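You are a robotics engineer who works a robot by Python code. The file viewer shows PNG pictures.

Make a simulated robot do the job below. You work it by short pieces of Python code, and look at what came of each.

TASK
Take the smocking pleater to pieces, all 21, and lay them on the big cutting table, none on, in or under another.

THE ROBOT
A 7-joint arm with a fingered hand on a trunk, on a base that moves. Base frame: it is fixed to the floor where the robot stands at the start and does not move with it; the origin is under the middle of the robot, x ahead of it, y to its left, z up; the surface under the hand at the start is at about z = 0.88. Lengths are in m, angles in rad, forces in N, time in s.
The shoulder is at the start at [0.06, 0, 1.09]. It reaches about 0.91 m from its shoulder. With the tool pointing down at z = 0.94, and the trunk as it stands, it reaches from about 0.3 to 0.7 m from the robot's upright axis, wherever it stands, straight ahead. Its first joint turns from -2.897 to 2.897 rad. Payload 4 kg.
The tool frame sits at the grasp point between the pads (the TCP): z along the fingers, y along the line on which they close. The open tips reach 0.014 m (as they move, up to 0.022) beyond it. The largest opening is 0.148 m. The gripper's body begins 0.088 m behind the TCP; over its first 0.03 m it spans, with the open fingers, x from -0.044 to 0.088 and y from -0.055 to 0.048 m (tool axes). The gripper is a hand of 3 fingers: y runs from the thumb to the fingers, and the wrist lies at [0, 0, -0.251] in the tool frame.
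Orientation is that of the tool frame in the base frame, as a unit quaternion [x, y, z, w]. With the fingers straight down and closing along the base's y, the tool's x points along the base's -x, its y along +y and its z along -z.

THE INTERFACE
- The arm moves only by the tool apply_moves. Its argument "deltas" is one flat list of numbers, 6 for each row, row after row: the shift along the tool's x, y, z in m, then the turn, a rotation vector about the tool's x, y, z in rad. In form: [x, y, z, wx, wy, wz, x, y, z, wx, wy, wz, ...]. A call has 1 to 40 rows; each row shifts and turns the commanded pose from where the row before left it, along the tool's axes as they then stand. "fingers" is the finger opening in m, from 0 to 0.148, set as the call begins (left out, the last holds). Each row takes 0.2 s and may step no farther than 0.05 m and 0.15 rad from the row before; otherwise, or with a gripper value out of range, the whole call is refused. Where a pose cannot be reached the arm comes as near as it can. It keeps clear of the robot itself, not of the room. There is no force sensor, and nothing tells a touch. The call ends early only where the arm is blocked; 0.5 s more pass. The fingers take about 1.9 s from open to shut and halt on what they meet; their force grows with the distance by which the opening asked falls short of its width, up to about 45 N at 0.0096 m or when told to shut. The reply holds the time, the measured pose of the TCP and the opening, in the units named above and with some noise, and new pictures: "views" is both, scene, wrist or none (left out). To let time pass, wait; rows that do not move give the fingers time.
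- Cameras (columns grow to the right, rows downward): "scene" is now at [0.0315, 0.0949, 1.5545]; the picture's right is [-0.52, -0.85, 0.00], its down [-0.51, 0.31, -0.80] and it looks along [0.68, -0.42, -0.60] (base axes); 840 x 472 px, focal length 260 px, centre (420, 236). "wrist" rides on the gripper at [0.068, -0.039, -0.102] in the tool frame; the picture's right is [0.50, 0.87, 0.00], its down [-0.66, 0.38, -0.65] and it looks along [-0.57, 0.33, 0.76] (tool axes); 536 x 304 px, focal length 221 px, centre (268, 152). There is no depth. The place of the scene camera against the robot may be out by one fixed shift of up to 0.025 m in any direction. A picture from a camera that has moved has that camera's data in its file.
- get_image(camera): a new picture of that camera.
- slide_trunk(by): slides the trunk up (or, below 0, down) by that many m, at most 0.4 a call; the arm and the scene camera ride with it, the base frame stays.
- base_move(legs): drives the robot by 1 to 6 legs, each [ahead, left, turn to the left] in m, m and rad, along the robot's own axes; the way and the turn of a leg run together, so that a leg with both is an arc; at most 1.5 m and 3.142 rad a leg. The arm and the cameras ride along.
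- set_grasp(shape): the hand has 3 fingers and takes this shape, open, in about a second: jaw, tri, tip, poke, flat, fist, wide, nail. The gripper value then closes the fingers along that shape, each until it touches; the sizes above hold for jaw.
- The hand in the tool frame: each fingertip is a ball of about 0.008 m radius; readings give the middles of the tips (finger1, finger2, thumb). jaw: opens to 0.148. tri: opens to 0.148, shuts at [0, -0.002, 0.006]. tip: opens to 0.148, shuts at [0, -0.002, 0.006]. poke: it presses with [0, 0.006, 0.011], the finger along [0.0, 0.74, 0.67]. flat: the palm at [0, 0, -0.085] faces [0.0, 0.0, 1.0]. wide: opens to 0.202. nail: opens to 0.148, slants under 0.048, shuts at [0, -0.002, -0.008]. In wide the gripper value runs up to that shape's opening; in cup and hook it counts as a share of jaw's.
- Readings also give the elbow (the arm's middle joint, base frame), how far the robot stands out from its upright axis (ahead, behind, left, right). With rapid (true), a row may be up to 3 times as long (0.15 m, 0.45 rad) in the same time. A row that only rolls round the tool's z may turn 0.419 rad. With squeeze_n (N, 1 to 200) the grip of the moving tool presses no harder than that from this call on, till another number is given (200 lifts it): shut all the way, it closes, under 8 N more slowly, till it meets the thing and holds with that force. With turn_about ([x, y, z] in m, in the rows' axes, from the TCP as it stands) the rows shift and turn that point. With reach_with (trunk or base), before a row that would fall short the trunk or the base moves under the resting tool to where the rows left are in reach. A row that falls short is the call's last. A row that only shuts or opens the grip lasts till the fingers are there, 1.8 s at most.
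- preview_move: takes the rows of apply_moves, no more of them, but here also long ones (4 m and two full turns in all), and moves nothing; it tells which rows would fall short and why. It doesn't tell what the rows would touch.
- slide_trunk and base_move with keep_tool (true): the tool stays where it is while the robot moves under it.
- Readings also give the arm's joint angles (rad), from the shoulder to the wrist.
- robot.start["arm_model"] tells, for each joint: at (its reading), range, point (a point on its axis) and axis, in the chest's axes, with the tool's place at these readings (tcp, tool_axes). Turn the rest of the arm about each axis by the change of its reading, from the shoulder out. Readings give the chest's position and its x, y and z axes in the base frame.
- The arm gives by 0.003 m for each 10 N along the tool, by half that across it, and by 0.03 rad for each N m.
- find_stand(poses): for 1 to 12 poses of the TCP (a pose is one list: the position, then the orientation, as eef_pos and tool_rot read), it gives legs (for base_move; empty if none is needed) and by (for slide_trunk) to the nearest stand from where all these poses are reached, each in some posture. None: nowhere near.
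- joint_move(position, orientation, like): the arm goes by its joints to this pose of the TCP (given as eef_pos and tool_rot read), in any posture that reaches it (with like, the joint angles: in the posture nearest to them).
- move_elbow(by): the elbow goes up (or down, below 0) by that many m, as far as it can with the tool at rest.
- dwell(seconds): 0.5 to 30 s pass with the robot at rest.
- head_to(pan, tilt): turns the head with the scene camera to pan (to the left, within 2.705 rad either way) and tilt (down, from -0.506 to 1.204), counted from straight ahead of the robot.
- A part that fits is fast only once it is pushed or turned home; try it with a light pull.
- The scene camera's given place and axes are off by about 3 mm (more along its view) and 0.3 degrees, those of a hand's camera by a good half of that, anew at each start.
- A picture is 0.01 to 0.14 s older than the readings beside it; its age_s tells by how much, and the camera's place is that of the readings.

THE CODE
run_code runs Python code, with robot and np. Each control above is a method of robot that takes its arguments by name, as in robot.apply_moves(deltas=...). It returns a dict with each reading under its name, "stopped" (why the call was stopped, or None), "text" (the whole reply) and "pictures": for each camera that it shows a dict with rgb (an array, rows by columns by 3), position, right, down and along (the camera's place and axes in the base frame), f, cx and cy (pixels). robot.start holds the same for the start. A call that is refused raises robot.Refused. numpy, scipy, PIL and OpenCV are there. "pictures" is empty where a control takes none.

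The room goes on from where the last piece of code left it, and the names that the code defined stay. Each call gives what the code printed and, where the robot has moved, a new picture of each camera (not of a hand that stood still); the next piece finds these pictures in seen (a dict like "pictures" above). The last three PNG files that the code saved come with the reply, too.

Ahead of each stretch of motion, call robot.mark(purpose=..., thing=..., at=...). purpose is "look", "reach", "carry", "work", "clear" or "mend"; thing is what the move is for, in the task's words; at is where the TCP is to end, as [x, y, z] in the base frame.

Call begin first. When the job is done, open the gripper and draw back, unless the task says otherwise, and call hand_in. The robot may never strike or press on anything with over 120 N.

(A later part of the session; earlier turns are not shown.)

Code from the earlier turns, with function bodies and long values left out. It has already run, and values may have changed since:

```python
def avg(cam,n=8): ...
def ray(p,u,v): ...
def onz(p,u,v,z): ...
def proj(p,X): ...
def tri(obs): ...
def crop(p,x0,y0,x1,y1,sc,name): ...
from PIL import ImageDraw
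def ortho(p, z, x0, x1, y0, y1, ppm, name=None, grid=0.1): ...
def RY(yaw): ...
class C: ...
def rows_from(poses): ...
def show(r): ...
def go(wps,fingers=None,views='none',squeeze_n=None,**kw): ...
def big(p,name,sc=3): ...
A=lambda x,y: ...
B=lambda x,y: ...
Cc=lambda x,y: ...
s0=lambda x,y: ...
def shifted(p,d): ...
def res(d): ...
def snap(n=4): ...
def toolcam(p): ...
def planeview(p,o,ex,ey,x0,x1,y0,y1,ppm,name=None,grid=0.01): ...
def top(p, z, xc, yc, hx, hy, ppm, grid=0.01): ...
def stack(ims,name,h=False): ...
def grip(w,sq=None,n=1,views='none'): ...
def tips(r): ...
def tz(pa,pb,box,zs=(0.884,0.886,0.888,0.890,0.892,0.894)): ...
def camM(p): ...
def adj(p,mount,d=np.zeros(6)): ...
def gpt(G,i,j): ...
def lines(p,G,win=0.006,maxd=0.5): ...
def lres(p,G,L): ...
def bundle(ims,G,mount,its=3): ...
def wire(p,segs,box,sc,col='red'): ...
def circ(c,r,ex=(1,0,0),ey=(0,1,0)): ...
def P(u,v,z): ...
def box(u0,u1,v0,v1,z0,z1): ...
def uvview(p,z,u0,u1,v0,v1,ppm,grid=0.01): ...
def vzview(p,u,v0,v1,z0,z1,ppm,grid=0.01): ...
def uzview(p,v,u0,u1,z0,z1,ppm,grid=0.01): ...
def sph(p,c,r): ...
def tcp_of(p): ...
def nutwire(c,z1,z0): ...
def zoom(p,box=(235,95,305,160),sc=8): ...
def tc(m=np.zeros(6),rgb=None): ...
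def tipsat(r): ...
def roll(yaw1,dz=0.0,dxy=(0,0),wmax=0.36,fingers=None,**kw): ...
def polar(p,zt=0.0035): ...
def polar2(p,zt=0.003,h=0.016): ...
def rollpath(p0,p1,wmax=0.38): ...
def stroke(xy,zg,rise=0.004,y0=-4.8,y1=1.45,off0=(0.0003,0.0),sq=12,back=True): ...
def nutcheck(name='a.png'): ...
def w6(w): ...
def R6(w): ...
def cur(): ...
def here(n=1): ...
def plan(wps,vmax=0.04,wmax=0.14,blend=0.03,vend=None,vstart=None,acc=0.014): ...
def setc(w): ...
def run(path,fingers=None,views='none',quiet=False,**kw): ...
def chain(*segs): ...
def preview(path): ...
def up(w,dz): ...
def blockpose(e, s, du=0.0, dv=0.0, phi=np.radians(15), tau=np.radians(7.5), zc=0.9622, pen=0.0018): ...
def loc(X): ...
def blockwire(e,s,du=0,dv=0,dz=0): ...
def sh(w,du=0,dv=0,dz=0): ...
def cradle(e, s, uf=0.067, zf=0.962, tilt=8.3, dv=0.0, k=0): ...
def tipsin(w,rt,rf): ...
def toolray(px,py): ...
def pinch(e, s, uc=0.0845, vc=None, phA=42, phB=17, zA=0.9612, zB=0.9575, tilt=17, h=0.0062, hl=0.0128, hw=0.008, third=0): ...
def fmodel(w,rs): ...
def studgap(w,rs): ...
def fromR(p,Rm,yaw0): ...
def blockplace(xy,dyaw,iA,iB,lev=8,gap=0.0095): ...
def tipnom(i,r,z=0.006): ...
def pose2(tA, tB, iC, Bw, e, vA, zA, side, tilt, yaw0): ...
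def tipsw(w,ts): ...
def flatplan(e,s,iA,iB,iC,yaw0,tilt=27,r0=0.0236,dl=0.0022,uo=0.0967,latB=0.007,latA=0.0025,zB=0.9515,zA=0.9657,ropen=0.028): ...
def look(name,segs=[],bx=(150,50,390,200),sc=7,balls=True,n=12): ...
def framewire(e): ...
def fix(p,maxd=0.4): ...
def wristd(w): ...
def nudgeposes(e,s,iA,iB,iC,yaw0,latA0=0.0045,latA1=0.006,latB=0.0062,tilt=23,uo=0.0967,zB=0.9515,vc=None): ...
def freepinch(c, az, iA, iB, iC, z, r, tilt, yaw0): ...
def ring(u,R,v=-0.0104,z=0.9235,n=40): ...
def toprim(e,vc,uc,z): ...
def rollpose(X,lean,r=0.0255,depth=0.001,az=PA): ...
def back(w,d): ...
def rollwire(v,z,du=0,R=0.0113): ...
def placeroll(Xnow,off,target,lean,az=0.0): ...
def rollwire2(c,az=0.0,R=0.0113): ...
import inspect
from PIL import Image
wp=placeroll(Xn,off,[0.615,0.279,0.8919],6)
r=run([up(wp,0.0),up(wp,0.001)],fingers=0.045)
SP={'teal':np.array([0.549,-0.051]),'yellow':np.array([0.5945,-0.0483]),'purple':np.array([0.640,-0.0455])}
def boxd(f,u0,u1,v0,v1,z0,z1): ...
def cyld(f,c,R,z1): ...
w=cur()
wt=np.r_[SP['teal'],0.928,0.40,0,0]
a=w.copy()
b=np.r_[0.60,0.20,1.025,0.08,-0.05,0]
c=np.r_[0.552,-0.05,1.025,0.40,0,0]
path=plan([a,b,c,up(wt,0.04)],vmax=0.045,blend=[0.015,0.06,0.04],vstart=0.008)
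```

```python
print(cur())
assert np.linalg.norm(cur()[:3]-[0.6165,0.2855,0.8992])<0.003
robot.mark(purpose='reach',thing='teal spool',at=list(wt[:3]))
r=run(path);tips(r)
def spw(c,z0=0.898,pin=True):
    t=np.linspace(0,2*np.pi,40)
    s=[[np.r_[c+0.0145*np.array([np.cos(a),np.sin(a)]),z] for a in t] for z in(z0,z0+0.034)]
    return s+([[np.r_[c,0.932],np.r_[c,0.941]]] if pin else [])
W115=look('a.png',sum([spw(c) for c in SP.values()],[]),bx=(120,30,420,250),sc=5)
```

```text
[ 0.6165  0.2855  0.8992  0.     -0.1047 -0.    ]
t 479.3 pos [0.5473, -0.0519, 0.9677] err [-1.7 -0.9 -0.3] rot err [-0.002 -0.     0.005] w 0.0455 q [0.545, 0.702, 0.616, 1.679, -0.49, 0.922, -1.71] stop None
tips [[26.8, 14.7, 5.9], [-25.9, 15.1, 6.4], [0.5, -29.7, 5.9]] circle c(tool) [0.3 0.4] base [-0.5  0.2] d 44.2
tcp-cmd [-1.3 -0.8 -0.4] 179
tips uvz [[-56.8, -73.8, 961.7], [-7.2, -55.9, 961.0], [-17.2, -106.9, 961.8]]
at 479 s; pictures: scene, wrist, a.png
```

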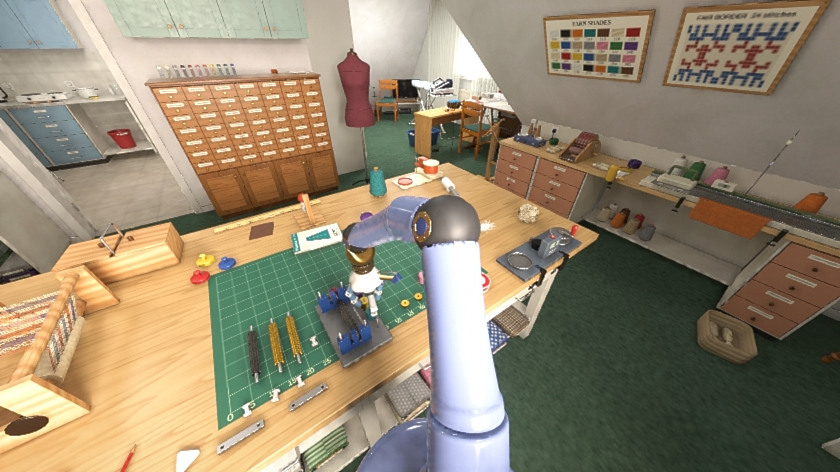

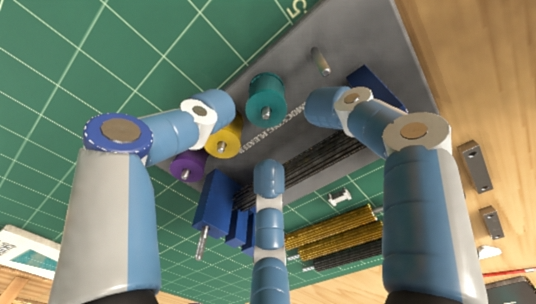

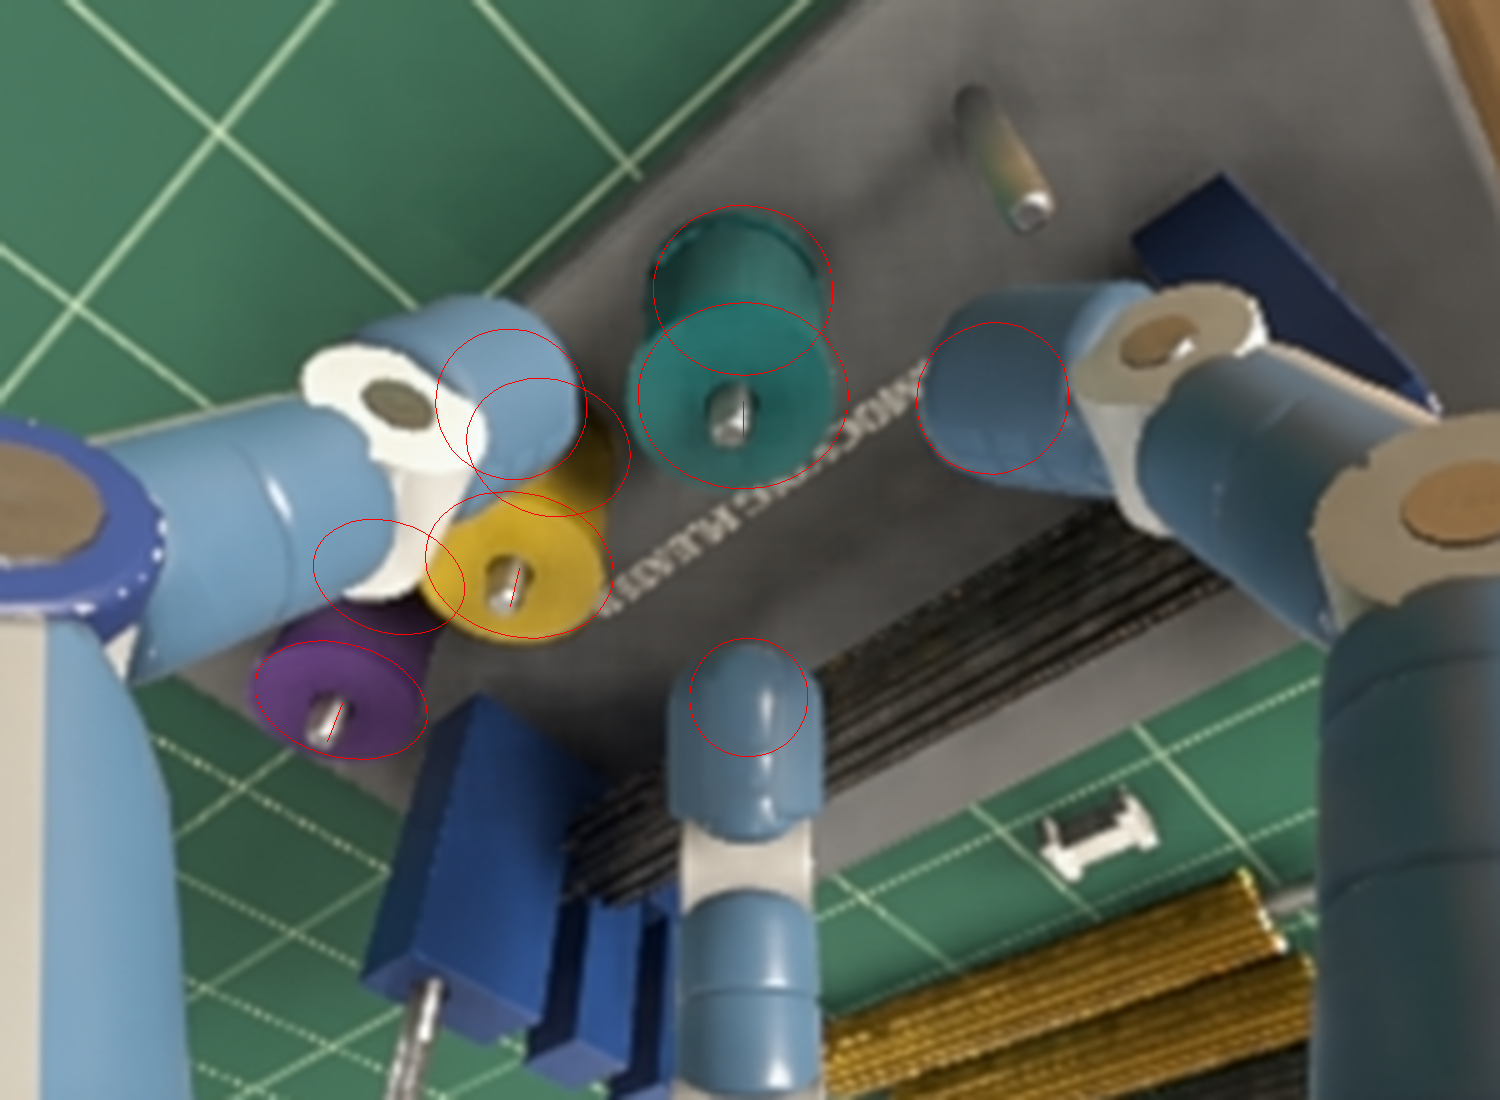

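```python
q=fix(W115)
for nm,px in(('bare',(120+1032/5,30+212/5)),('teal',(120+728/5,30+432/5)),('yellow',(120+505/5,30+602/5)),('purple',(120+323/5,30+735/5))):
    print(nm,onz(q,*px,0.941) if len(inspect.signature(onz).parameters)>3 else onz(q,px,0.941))
PIN=[np.array([0.5035,-0.0538])]+list(SP.values())
for i,(nm,others) in enumerate((('teal',['yellow']),('yellow',['purple']),('purple',[]))):
  for z in(0.928,0.931):
    for yaw in(-0.4,-0.3,-0.15,0.065,0.16,0.2,0.26,0.33,0.4):
        w=np.r_[SP[nm],z,yaw,0,0];rs=[0.0265]*3;fs=fmodel(w,rs)
        fr=min(boxd(f,*sorted((e*0.077,e*0.093)),-0.0447,0.0473,0.898,0.961) for f in fs for e in(-1,1))
        sp=min([cyld(f,SP[o],0.0145,0.932) for f in fs for o in others]+[9e-2])
        pn=min(cyld(f,c,0.0028,0.941) for f in fs for j,c in enumerate(PIN) if j!=i+1)
        g_=[min(studgap(w,rs)),round(fr*1000,1),round(sp*1000,1),round(pn*1000,1)]
        if min(g_)>0: print(nm,z,yaw,'stud,frame,spool,pin',[float(x) for x in g_])
```

```text
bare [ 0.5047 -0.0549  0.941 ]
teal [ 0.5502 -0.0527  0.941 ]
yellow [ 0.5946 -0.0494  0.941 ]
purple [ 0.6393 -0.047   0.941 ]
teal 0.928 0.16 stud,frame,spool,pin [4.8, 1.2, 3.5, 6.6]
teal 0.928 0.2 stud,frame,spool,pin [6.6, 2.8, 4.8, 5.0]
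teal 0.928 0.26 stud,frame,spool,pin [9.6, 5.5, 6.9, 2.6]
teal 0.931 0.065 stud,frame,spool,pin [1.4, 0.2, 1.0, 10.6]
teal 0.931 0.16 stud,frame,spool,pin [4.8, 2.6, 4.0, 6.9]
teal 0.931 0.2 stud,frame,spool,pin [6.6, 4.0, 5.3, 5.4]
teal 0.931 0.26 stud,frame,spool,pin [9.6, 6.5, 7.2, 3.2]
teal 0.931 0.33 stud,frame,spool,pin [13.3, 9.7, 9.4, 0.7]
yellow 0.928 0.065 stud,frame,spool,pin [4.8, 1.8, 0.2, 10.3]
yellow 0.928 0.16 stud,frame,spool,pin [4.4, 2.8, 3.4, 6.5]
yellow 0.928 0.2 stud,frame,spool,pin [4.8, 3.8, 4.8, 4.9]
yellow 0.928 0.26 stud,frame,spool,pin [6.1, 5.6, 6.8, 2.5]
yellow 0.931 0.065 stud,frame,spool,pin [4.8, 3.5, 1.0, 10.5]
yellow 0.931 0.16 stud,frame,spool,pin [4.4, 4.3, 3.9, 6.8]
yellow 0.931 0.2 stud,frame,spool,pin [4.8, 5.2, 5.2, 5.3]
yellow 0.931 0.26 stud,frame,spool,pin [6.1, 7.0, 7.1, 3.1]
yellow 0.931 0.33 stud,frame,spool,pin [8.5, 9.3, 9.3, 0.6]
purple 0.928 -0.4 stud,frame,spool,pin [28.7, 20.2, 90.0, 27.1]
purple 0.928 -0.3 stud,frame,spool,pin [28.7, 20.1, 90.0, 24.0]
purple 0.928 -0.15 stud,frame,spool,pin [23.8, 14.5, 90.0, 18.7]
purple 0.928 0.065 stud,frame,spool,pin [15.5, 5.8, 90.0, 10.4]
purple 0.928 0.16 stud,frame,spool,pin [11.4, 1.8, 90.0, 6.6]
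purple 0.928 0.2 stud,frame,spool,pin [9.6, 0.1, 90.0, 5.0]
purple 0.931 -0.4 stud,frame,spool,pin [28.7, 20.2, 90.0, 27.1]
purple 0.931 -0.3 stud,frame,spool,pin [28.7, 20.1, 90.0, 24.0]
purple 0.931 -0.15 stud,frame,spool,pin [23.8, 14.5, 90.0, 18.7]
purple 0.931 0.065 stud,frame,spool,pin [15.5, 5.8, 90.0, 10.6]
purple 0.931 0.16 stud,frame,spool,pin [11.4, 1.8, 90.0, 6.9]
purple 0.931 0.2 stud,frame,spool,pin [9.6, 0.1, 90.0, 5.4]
at 479 s; pictures: none, as the robot has not moved
```

```python
SP={'teal':np.array([0.550,-0.0525]),'yellow':np.array([0.595,-0.0496]),'purple':np.array([0.640,-0.0467])}
off=np.array([-0.001,-0.0006,-0.0004])
wt=np.r_[np.r_[SP['teal'],0.929]-off,0.22,0,0]
a=up(wt,0.030);a[3]=0.29
r=run([a,up(wt,0.019),up(wt,0.009),up(wt,0.003),wt],fingers=0.038);tips(r)
r=grip(0.018,sq=10)
W116=look('a.png',sum([spw(c) for c in SP.values()],[]),bx=(150,50,390,220),sc=6)
```

```text
t 480.8 pos [0.551, -0.0514, 0.9279] err [ 0.   0.5 -1.5] rot err [-0.002  0.002  0.   ] w 0.0384 q [0.485, 0.763, 0.534, 1.681, -0.496, 0.84, -1.525] stop None
tips [[23.3, 13.0, 6.4], [-24.4, 13.7, 6.0], [-0.2, -26.7, 5.7]] circle c(tool) [-0.7  0.4] base [0.6 0.6] d 38.3
t 482.0 pos [0.5513, -0.0515, 0.9279] err [ 0.3  0.4 -1.5] rot err [-0.002  0.002  0.   ] w 0.0253 q [0.485, 0.761, 0.534, 1.681, -0.496, 0.84, -1.525] stop None
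tips [[17.1, 10.7, 4.9], [-17.0, 8.3, 4.6], [-1.1, -18.9, 5.1]] circle c(tool) [0.7 0.4] base [-0.8  0.2] d 22.8
tcp-cmd [-0.1  0.4 -0.9] 172
tips uvz [[-42.0, -70.7, 923.7], [-7.9, -67.8, 923.8], [-19.4, -97.2, 923.5]]
at 482 s; pictures: scene, wrist, a.png
```

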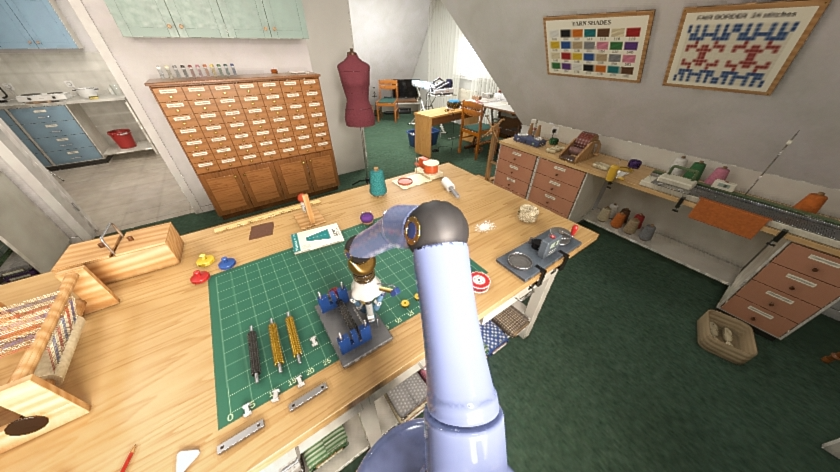

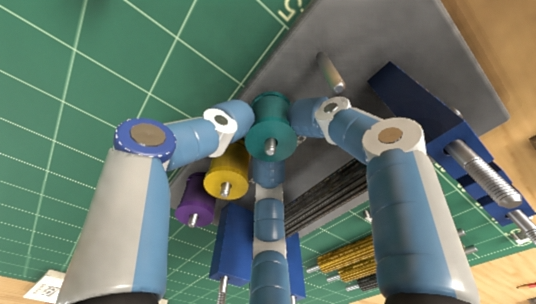

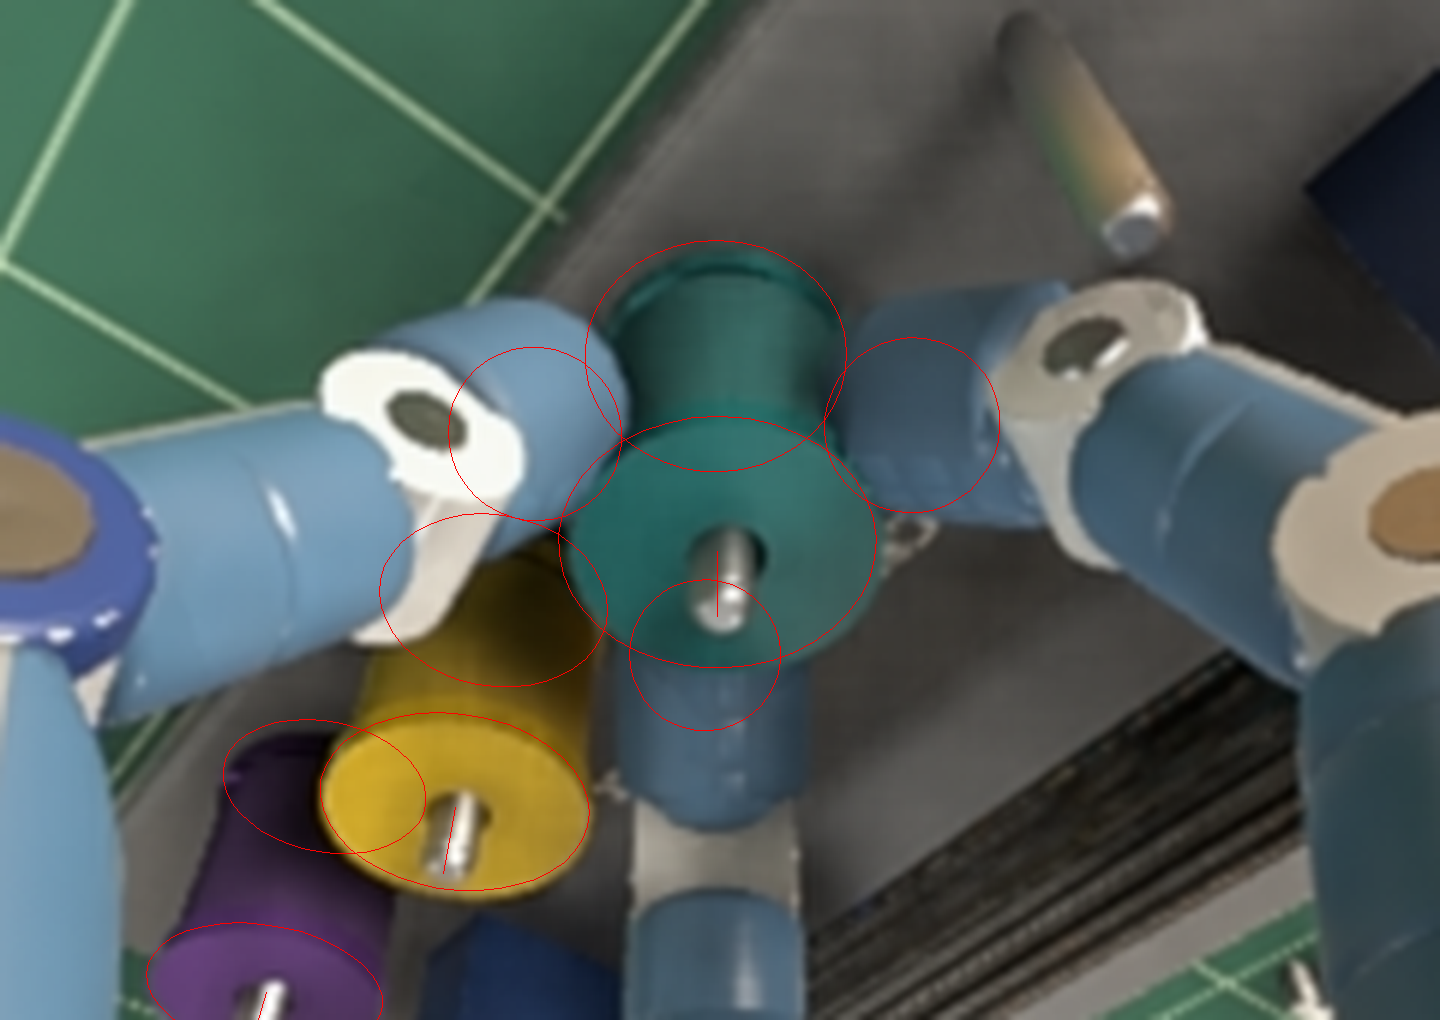

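```python
def spoolcarry(name,xy,yaw):
    w=cur();wp=np.r_[xy,w[2]-0.0172,yaw,0,0]
    robot.mark(purpose='carry',thing=name+' spool',at=list(wp[:3]))
    lift=[up(w,d) for d in(0.004,0.011,0.020,0.030,0.040,0.049)]
    m=wp.copy();m[2]=w[2]+0.04
    path=chain(lift,dict(wps=[up(w,0.062),m,up(wp,0.003)],vmax=0.035,acc=0.011,blend=[0.012,0.035],vstart=0.011,vend=0.006),[wp])
    return wp,path
wp,path=spoolcarry('teal',[0.61,-0.215],0.22)
print(np.round(path,3))
r=run(path);tips(r)
W117=look('a.png',spw(np.array([0.61,-0.215]),0.881,False)+spw(np.array([0.61,-0.28]),0.881,False),bx=(120,20,420,240),sc=4)
```

```text
[[ 0.551 -0.052  0.933  0.22   0.     0.   ]
 [ 0.551 -0.052  0.94   0.22   0.     0.   ]
 [ 0.551 -0.052  0.949  0.22   0.     0.   ]
 [ 0.551 -0.052  0.959  0.22   0.     0.   ]
 [ 0.551 -0.052  0.969  0.22   0.     0.   ]
 [ 0.551 -0.052  0.978  0.22   0.     0.   ]
 [ 0.551 -0.053  0.988  0.22   0.     0.   ]
 [ 0.558 -0.071  0.989  0.22   0.     0.   ]
 [ 0.568 -0.098  0.985  0.22   0.     0.   ]
 [ 0.578 -0.127  0.981  0.22   0.     0.   ]
 [ 0.589 -0.156  0.977  0.22   0.     0.   ]
 [ 0.599 -0.185  0.973  0.22   0.     0.   ]
 [ 0.608 -0.21   0.96   0.22   0.     0.   ]
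 [ 0.61  -0.215  0.936  0.22   0.     0.   ]
 [ 0.61  -0.215  0.921  0.22   0.     0.   ]
 [ 0.61  -0.215  0.915  0.22   0.     0.   ]
 [ 0.61  -0.215  0.912  0.22   0.     0.   ]]
t 485.6 pos [0.6094, -0.2137, 0.912] err [-0.6  1.3 -0.2] rot err [-0.002  0.002  0.   ] w 0.0251 q [0.628, 1.033, 0.494, 1.166, -0.49, 1.058, -1.895] stop None
tips [[17.1, 10.7, 4.9], [-15.4, 9.5, 5.0], [-0.1, -18.0, 5.3]] circle c(tool) [1.2 0.7] base [-1.3  0.4] d 21.5
tcp-cmd [ 0.6  0.8 -0.1] 303
tips uvz [[7.0, -236.9, 907.2], [39.3, -233.0, 907.0], [28.5, -262.6, 906.8]]
at 486 s; pictures: scene, wrist, a.png
```

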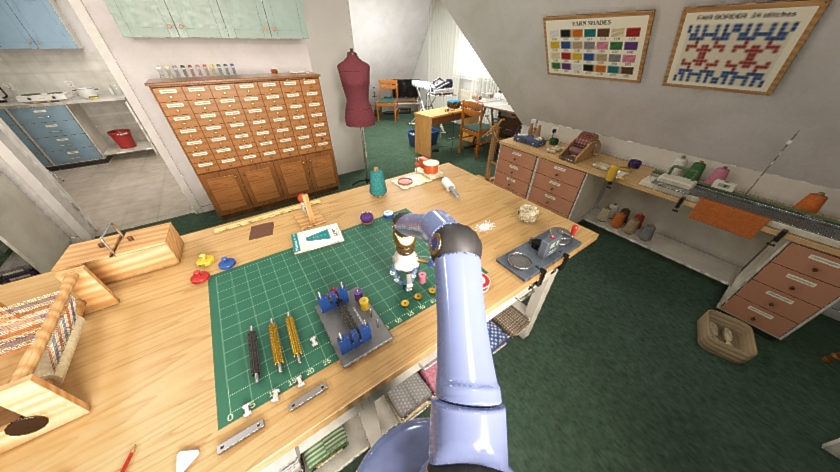

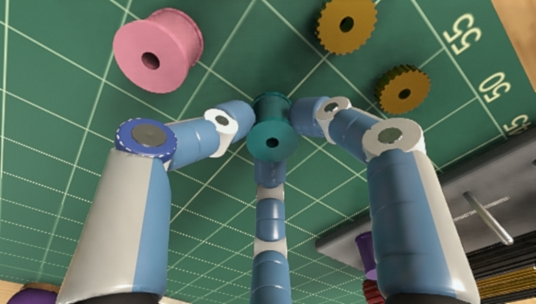

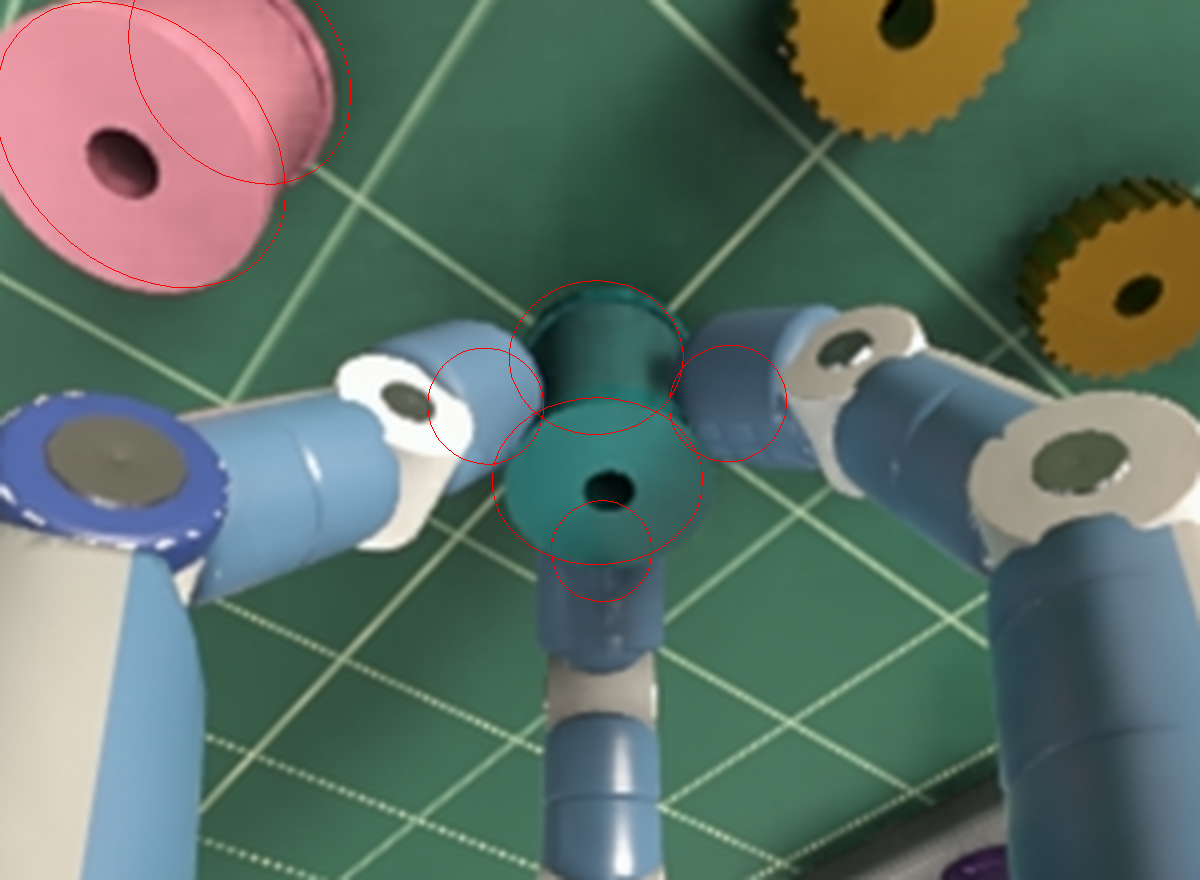

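```python
robot.mark(purpose='clear',thing='teal spool',at=list(wp[:3]+[0,0,0.04]))
r=run([up(wp,-0.0005)],fingers=0.038);tips(r)
wt=np.r_[SP['yellow']+[0.0005,-0.0008],0.9295,0.22,0,0]
robot.mark(purpose='reach',thing='yellow spool',at=list(wt[:3]))
a=up(wp,0.05);b=up(wt,0.05)
path=plan([a,b,up(wt,0.028)],vmax=0.04,blend=[0.022,0.02],vstart=0.009)
print(np.round(path,3),[min(studgap(p_,[0.027]*3)) for p_ in path])
r=run(path);tips(r)
W118=look('a.png',spw(SP['yellow'])+spw(SP['purple']),bx=(150,40,390,220),sc=5)
```

```text
t 486.8 pos [0.6094, -0.2137, 0.9122] err [-0.6  1.3  0.5] rot err [-0.002  0.002  0.   ] w 0.0388 q [0.628, 1.033, 0.494, 1.168, -0.49, 1.056, -1.894] stop None
tips [[22.7, 14.5, 6.2], [-22.9, 14.0, 6.0], [0.4, -26.3, 6.3]] circle c(tool) [0.1 0.4] base [-0.1  0.4] d 37.4
[[ 0.61  -0.215  0.919  0.22   0.     0.   ]
 [ 0.61  -0.215  0.939  0.22   0.     0.   ]
 [ 0.609 -0.199  0.963  0.22   0.     0.   ]
 [ 0.606 -0.164  0.968  0.22   0.     0.   ]
 [ 0.603 -0.13   0.971  0.22   0.     0.   ]
 [ 0.6   -0.096  0.975  0.22   0.     0.   ]
 [ 0.597 -0.063  0.978  0.22   0.     0.   ]
 [ 0.595 -0.05   0.966  0.22   0.     0.   ]
 [ 0.595 -0.05   0.958  0.22   0.     0.   ]] [np.float64(159.4), np.float64(159.4), np.float64(144.7), np.float64(111.9), np.float64(80.3), np.float64(51.7), np.float64(29.3), np.float64(16.2), np.float64(11.6)]
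t 489.0 pos [0.5951, -0.0495, 0.9559] err [-0.4  0.9 -1.6] rot err [-0.002  0.004  0.   ] w 0.0391 q [0.438, 0.82, 0.545, 1.463, -0.473, 0.995, -1.566] stop None
tips [[22.7, 14.5, 6.2], [-22.9, 14.0, 6.0], [0.1, -27.3, 5.9]] circle c(tool) [ 0.1 -0.3] base [ 0.  -0.3] d 38.1
tcp-cmd [-1.2  1.  -1.1] 272
tips uvz [[-4.7, -68.6, 950.3], [40.4, -62.0, 950.2], [24.1, -106.3, 950.6]]
at 489 s; pictures: scene, wrist, a.png
```

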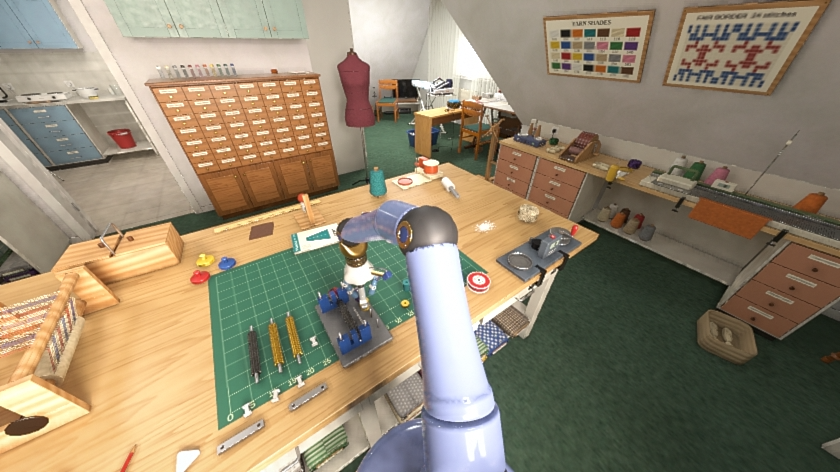

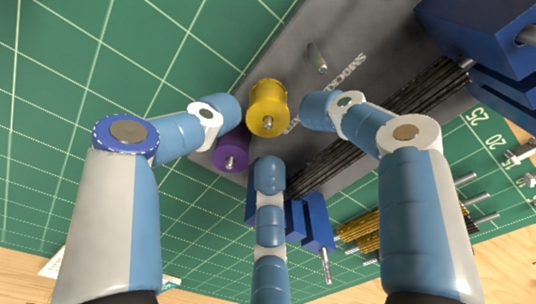

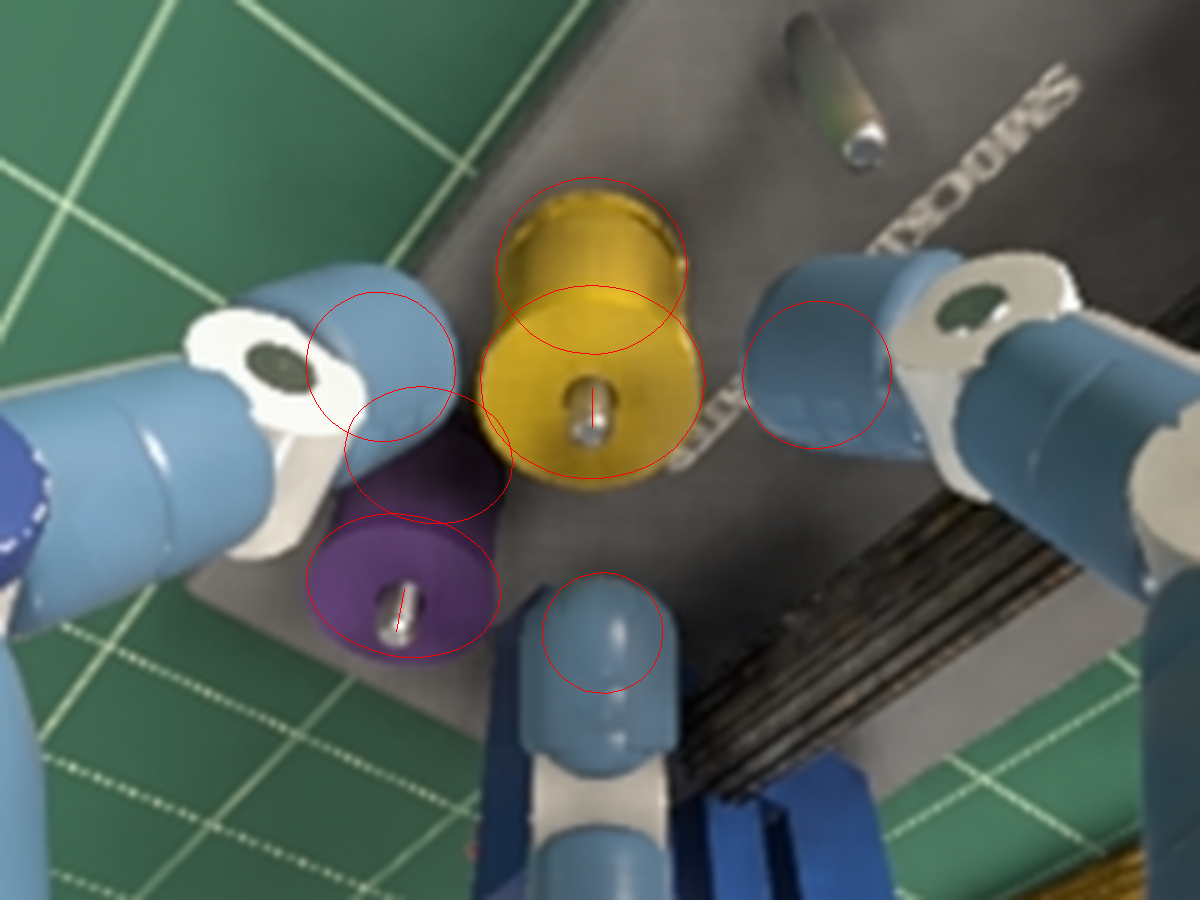

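```python
wt[:2]+=[0.0015,0.0]
r=run([up(wt,0.019),up(wt,0.009),up(wt,0.003),wt]);tips(r)
r=grip(0.018,sq=10)
assert 0.022<r['gripper_width']<0.030 if 'gripper_width' in r else True
f=np.array(r['fingertips']);rad=np.linalg.norm(f[:,:2],axis=1);print(rad)
assert rad.min()>0.016 and rad.max()<0.023
wp,path=spoolcarry('yellow',[0.61,-0.15],0.22)
path[-1]=up(wp,-0.0004)
r=run(path);tips(r)
W119=look('a.png',spw(np.array([0.61,-0.215]),0.881,False)+spw(np.array([0.61,-0.15]),0.881,False),bx=(120,20,420,240),sc=4)
```

```text
t 490.1 pos [0.5962, -0.0495, 0.9274] err [-0.8  0.9 -2.1] rot err [-0.002  0.002  0.   ] w 0.0391 q [0.424, 0.871, 0.524, 1.461, -0.494, 0.946, -1.555] stop None
tips [[22.7, 14.5, 6.2], [-22.9, 14.0, 6.0], [0.1, -27.3, 5.9]] circle c(tool) [ 0.1 -0.3] base [ 0.  -0.3] d 38.1
t 491.5 pos [0.5963, -0.0494, 0.9274] err [-0.7  1.  -2.1] rot err [-0.002  0.002  0.   ] w 0.027 q [0.424, 0.871, 0.524, 1.463, -0.494, 0.944, -1.553] stop None
tips [[16.7, 9.3, 4.6], [-18.2, 8.8, 4.9], [0.4, -19.4, 4.3]] circle c(tool) [-0.6  0.2] base [0.6 0.3] d 23.2
[0.0191 0.0202 0.0194]
t 494.9 pos [0.6098, -0.1487, 0.9108] err [-0.2  1.3 -1.1] rot err [-0.002  0.002  0.   ] w 0.0268 q [0.546, 0.976, 0.494, 1.293, -0.492, 0.995, -1.759] stop None
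tips [[18.0, 8.5, 5.2], [-16.7, 9.8, 5.3], [0.4, -19.4, 4.3]] circle c(tool) [0.3 0.2] base [-0.3  0.1] d 23.1
tcp-cmd [ 0.7  1.3 -0.4] 263
tips uvz [[10.8, -173.9, 906.4], [44.9, -167.2, 906.2], [32.6, -198.7, 907.3]]
at 495 s; pictures: scene, wrist, a.png
```

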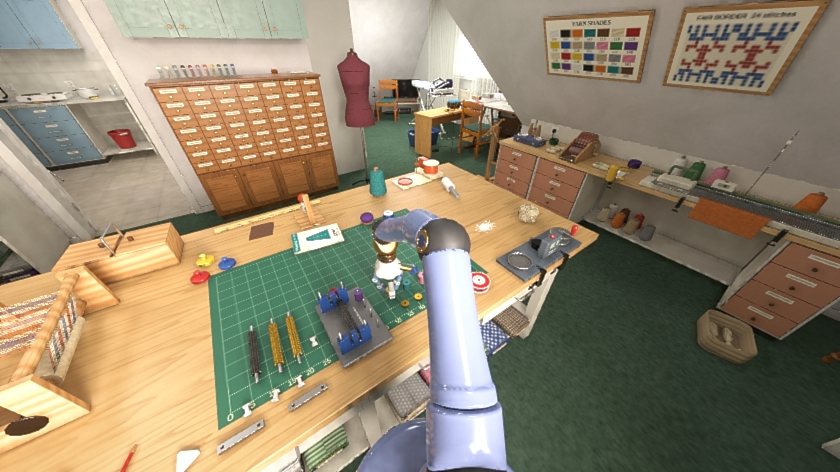

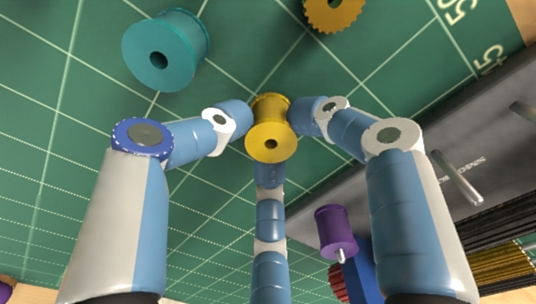

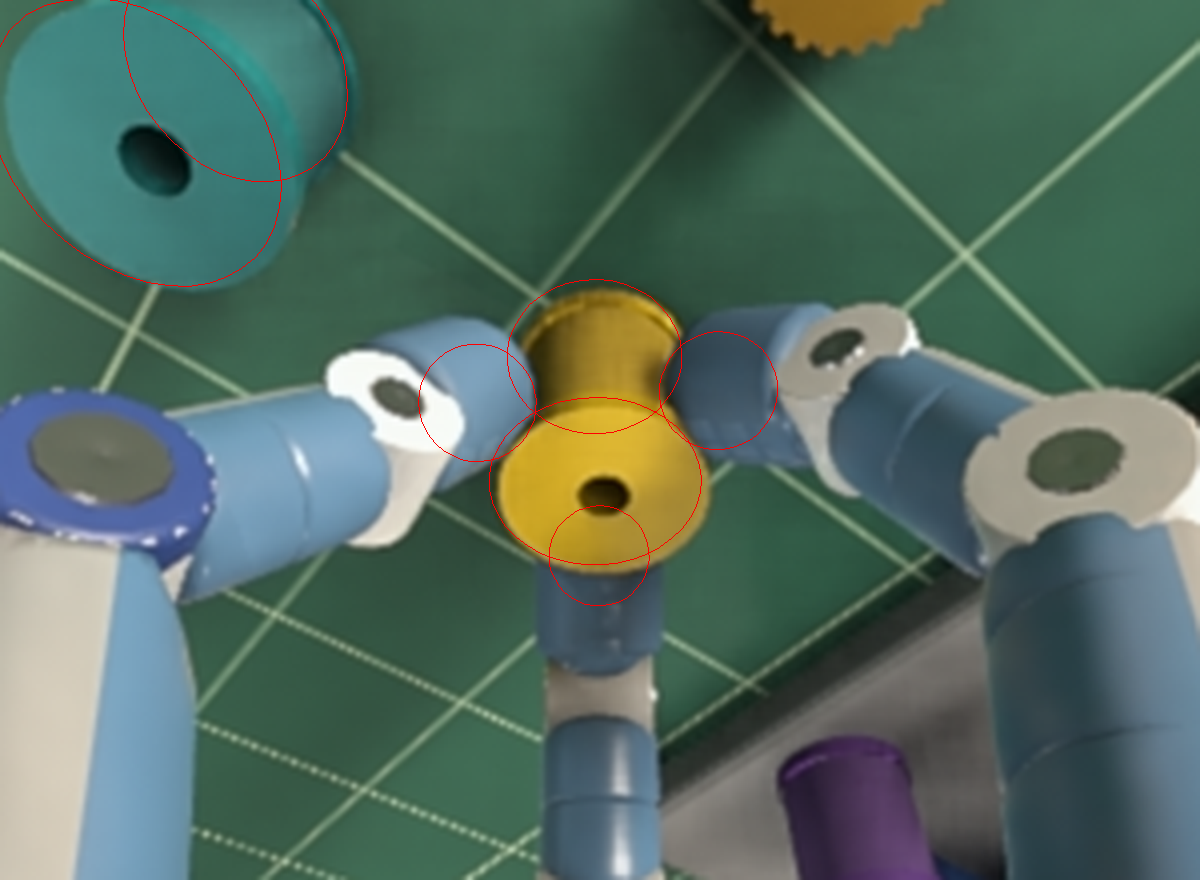

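```python
robot.mark(purpose='clear',thing='yellow spool',at=list(wp[:3]+[0,0,0.04]))
wt=np.r_[SP['purple']+[0.0018,-0.0006],0.9295,-0.22,0,0]
a=up(wp,0.052);b=up(wt,0.048)
path=chain([up(wp,-0.0004)],dict(wps=[a,b,up(wt,0.028)],vmax=0.04,blend=[0.02,0.018],vstart=0.009))
def frgap(w,rs): return round(1000*min(boxd(f,*sorted((e*0.077,e*0.093)),-0.0447,0.0473,0.898,0.961) for f in fmodel(w,rs) for e in(-1,1)),1)
for p_ in path: print(np.round(p_,3),min(studgap(p_,[0.027]*3)),frgap(p_,[0.027]*3),round(1000*min(cyld(f,c,0.0028,0.941) for f in fmodel(p_,[0.027]*3) for c in PIN),1))
r=run(path[:1],fingers=0.038);tips(r)
robot.mark(purpose='reach',thing='purple spool',at=list(wt[:3]))
r=run(path[1:]);tips(r)
W120=look('a.png',spw(SP['purple']),bx=(150,40,390,220),sc=5)
```

```text
[ 0.61  -0.15   0.912  0.22   0.     0.   ] 94.4 87.2 53.8
[ 0.61  -0.15   0.919  0.22   0.     0.   ] 94.4 87.3 56.2
[ 0.61  -0.15   0.939  0.22   0.     0.   ] 94.4 90.2 63.3
[ 0.613 -0.139  0.965  0.174  0.     0.   ] 88.7 91.4 65.8
[ 0.622 -0.112  0.969  0.057  0.     0.   ] 70.2 72.4 45.6
[ 0.63  -0.085  0.973 -0.06   0.     0.   ] 52.4 52.2 26.1
[ 0.638 -0.059  0.976 -0.171  0.     0.   ] 35.7 32.2 27.2
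[ 0.642 -0.047  0.966 -0.22   0.     0.   ] 28.6 20.6 20.6
[ 0.642 -0.047  0.958 -0.22   0.     0.   ] 28.6 19.8 16.1
t 496.1 pos [0.6098, -0.1486, 0.9104] err [-0.2  1.4 -1.5] rot err [-0.002  0.002  0.   ] w 0.039 q [0.546, 0.976, 0.494, 1.293, -0.492, 0.993, -1.759] stop None
tips [[23.2, 12.8, 4.5], [-22.8, 12.3, 5.8], [-0.1, -25.9, 4.8]] circle c(tool) [0.3 0.2] base [-0.4  0.1] d 36.2
t 498.1 pos [0.6418, -0.0457, 0.9571] err [ 0.   1.6 -0.4] rot err [-0.006 -0.001  0.004] w 0.0383 q [0.305, 0.923, 0.421, 1.203, -0.38, 1.091, -1.215] stop None
tips [[23.1, 13.9, 5.9], [-22.8, 12.3, 5.8], [-0.1, -26.8, 6.2]] circle c(tool) [ 0.6 -0.2] base [-0.7 -0.1] d 37.1
tcp-cmd [ 0.   1.8 -0.2] 306
tips uvz [[49.3, -58.8, 951.3], [93.0, -73.0, 951.5], [60.4, -104.3, 951.2]]
at 498 s; pictures: scene, wrist, a.png
```

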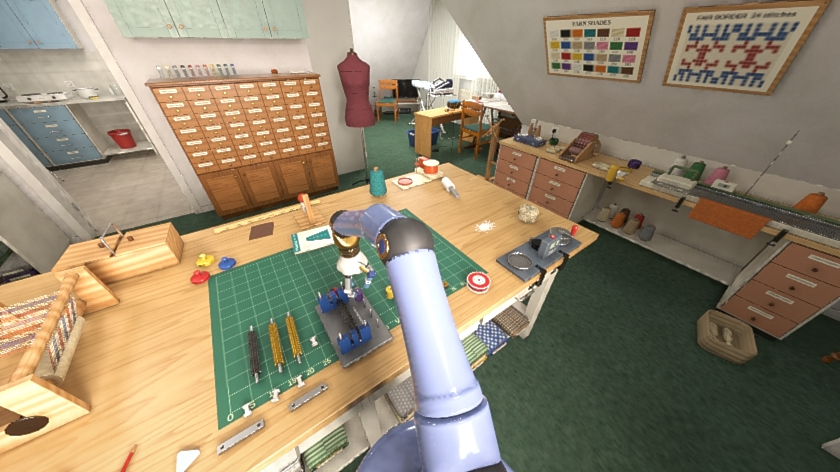

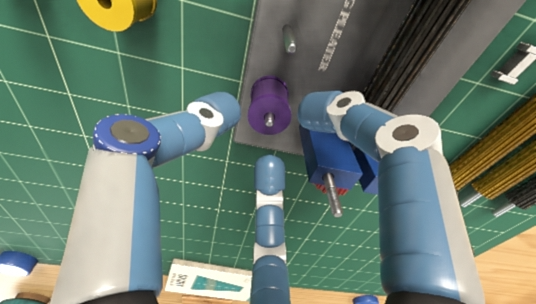

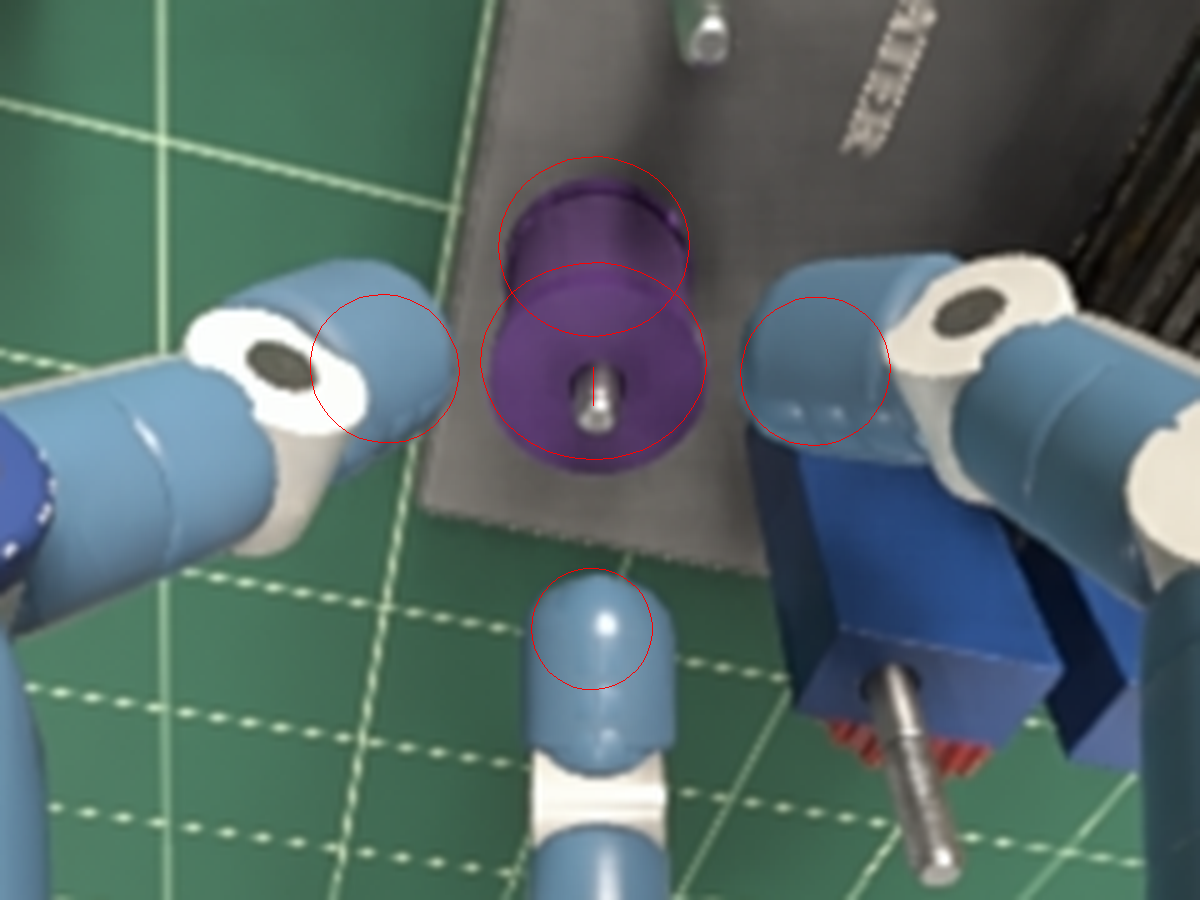

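```python
wt[:2]+=[0.0005,-0.0005]
r=run([up(wt,0.019),up(wt,0.009),up(wt,0.003),wt]);tips(r)
r=grip(0.018,sq=10)
f=np.array(r['fingertips']);rad=np.linalg.norm(f[:,:2],axis=1);print(rad)
assert rad.min()>0.016 and rad.max()<0.023
wp,path=spoolcarry('purple',[0.675,-0.15],-0.22)
path[-1]=up(wp,-0.0004);print(wristd(wp))
r=run(path);tips(r)
W121=look('a.png',spw(np.array([0.675,-0.15]),0.881,False)+spw(np.array([0.61,-0.15]),0.881,False),bx=(120,0,420,240),sc=4)
```

```text
t 499.2 pos [0.642, -0.0465, 0.9287] err [-0.3  1.3 -0.8] rot err [-0.004 -0.002  0.006] w 0.0383 q [0.302, 0.967, 0.408, 1.21, -0.393, 1.04, -1.213] stop None
tips [[23.1, 13.9, 5.9], [-22.8, 12.3, 5.8], [-0.1, -26.8, 6.2]] circle c(tool) [ 0.6 -0.2] base [-0.7 -0.1] d 37.1
t 500.4 pos [0.6421, -0.046, 0.9288] err [-0.2  1.8 -0.7] rot err [-0.004 -0.002  0.006] w 0.0244 q [0.302, 0.965, 0.408, 1.211, -0.391, 1.04, -1.213] stop None
tips [[17.2, 9.5, 6.6], [-17.9, 8.7, 6.2], [-0.6, -19.1, 5.1]] circle c(tool) [-0.2  0.5] base [0.3 0.4] d 23.1
[0.0196 0.0199 0.0191]
0.6331681372273876
t 503.7 pos [0.6753, -0.1489, 0.9128] err [0.3 1.1 0.9] rot err [-0.002 -0.002  0.006] w 0.025 q [0.4, 1.175, 0.419, 0.836, -0.421, 1.196, -1.424] stop None
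tips [[15.7, 9.1, 5.7], [-17.9, 8.7, 6.2], [-0.6, -19.1, 5.1]] circle c(tool) [-1.  -0.1] base [ 1.  -0.3] d 22.1
tcp-cmd [0.7 0.4 0.2] 326
tips uvz [[82.2, -171.6, 906.3], [114.4, -181.2, 905.9], [90.1, -203.2, 907.0]]
at 504 s; pictures: scene, wrist, a.png
```

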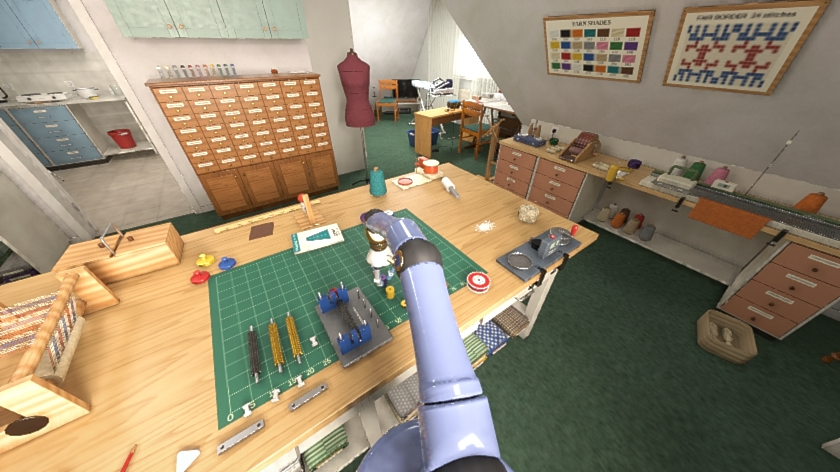

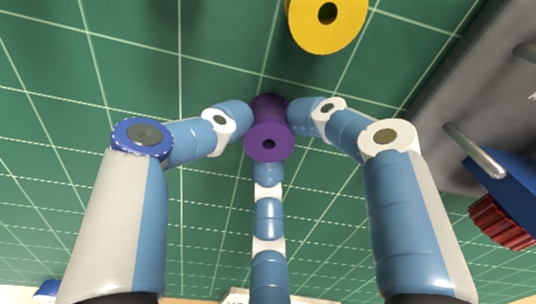

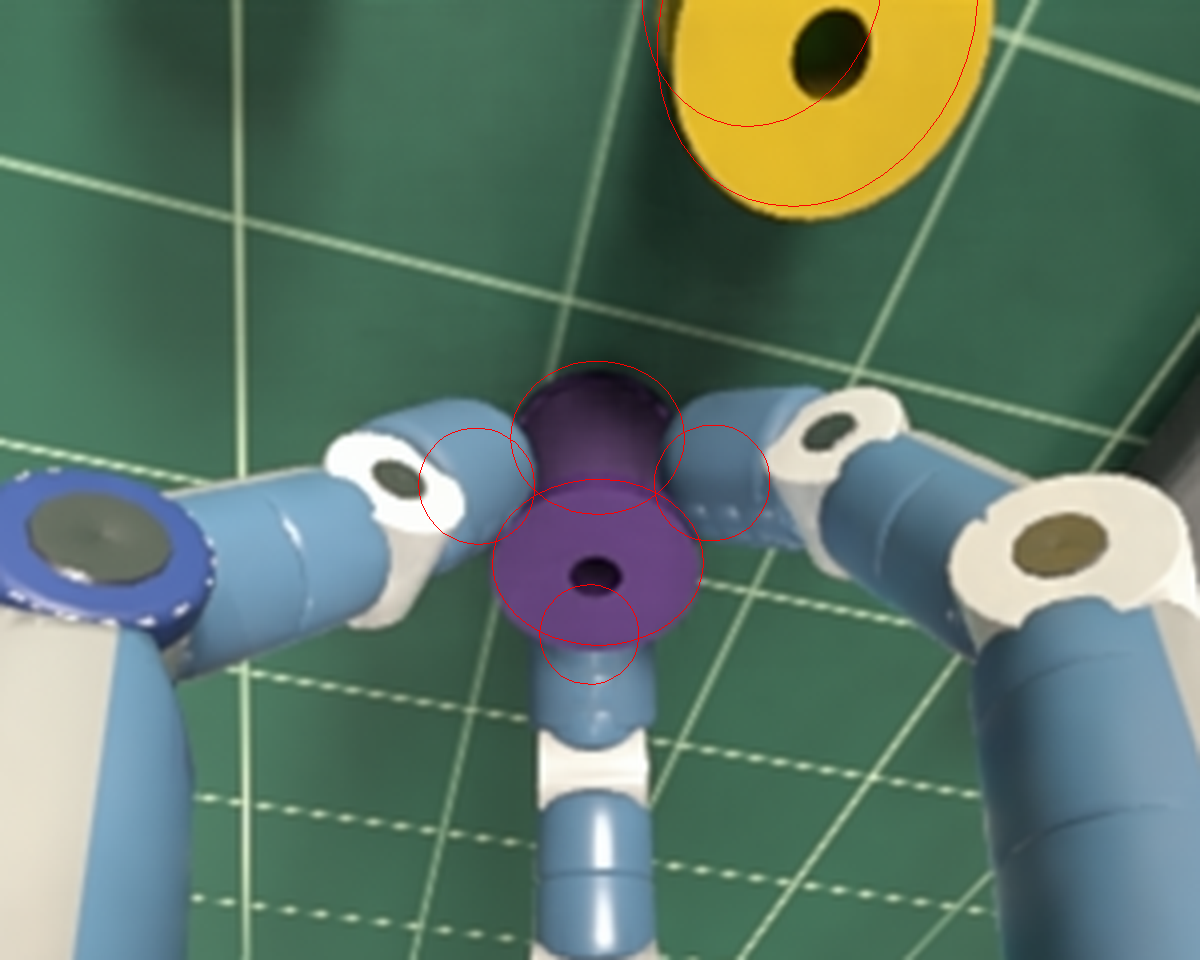

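```python
K=P(0.113,-0.0105,0.9235)
res=[]
for k,v in list(globals().items()):
    if k[0]=='W' and k[1:].isdigit() and isinstance(v,dict) and 'rgb' in v:
        if (K-v['position'])@v['along']<0.02: continue
        uv=proj(v,K);h,w_=v['rgb'].shape[:2]
        if not(0<uv[0]<w_ and 0<uv[1]<h): continue
        d=(K-v['position'])@v['along'];rp=int(0.03*v['f']/d)
        x0,y0=int(uv[0]),int(uv[1]);c=v['rgb'][max(y0-rp,0):y0+rp,max(x0-rp,0):x0+rp].astype(float)
        n=((c[...,0]>1.8*c[...,1])&(c[...,0]>1.8*c[...,2])&(c[...,0]>50)).sum()
        res.append((n,k,loc(v['position']).round(0),uv,rp))
res.sort(key=lambda a:-a[0])
ims=[]
for n,k,c,uv,rp in res[:20]:
    print(n,k,c)
    im=Image.fromarray(np.clip(globals()[k]['rgb'],0,255).astype(np.uint8)).crop((int(uv[0]-rp),int(uv[1]-rp),int(uv[0]+rp),int(uv[1]+rp))).resize((320,320),Image.LANCZOS)
    ImageDraw.Draw(im).text((3,3),k,fill='yellow');ims.append(im)
M=Image.new('RGB',(1600,1280))
for i,im in enumerate(ims): M.paste(im,(320*(i%5),320*(i//5)))
M.save('a.png')
```

```text
2147 W29 [ 161.  -17. 1088.]
1433 W121 [  18. -203. 1014.]
1278 W31 [ 120.  -32. 1090.]
576 W85 [  92.  122. 1041.]
534 W91 [  56.    4. 1093.]
528 W90 [  58.    3. 1108.]
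405 W81 [  72.  119. 1046.]
373 W84 [  92.  123. 1032.]
332 W119 [ -32. -228. 1014.]
317 W83 [  92.  122. 1035.]
288 W28 [ 113. -109. 1092.]
282 W117 [ -35. -293. 1015.]
216 W42 [  19.  -18. 1077.]
196 W82 [  68.  117. 1027.]
165 W92 [  31.  -11. 1092.]
160 W5 [ -29. -371. 1030.]
148 W95 [  29.  -14. 1098.]
131 W93 [  28.  -13. 1087.]
130 W94 [  28.  -14. 1089.]
122 W32 [ 108.  109. 1088.]
at 504 s; pictures: a.png
```

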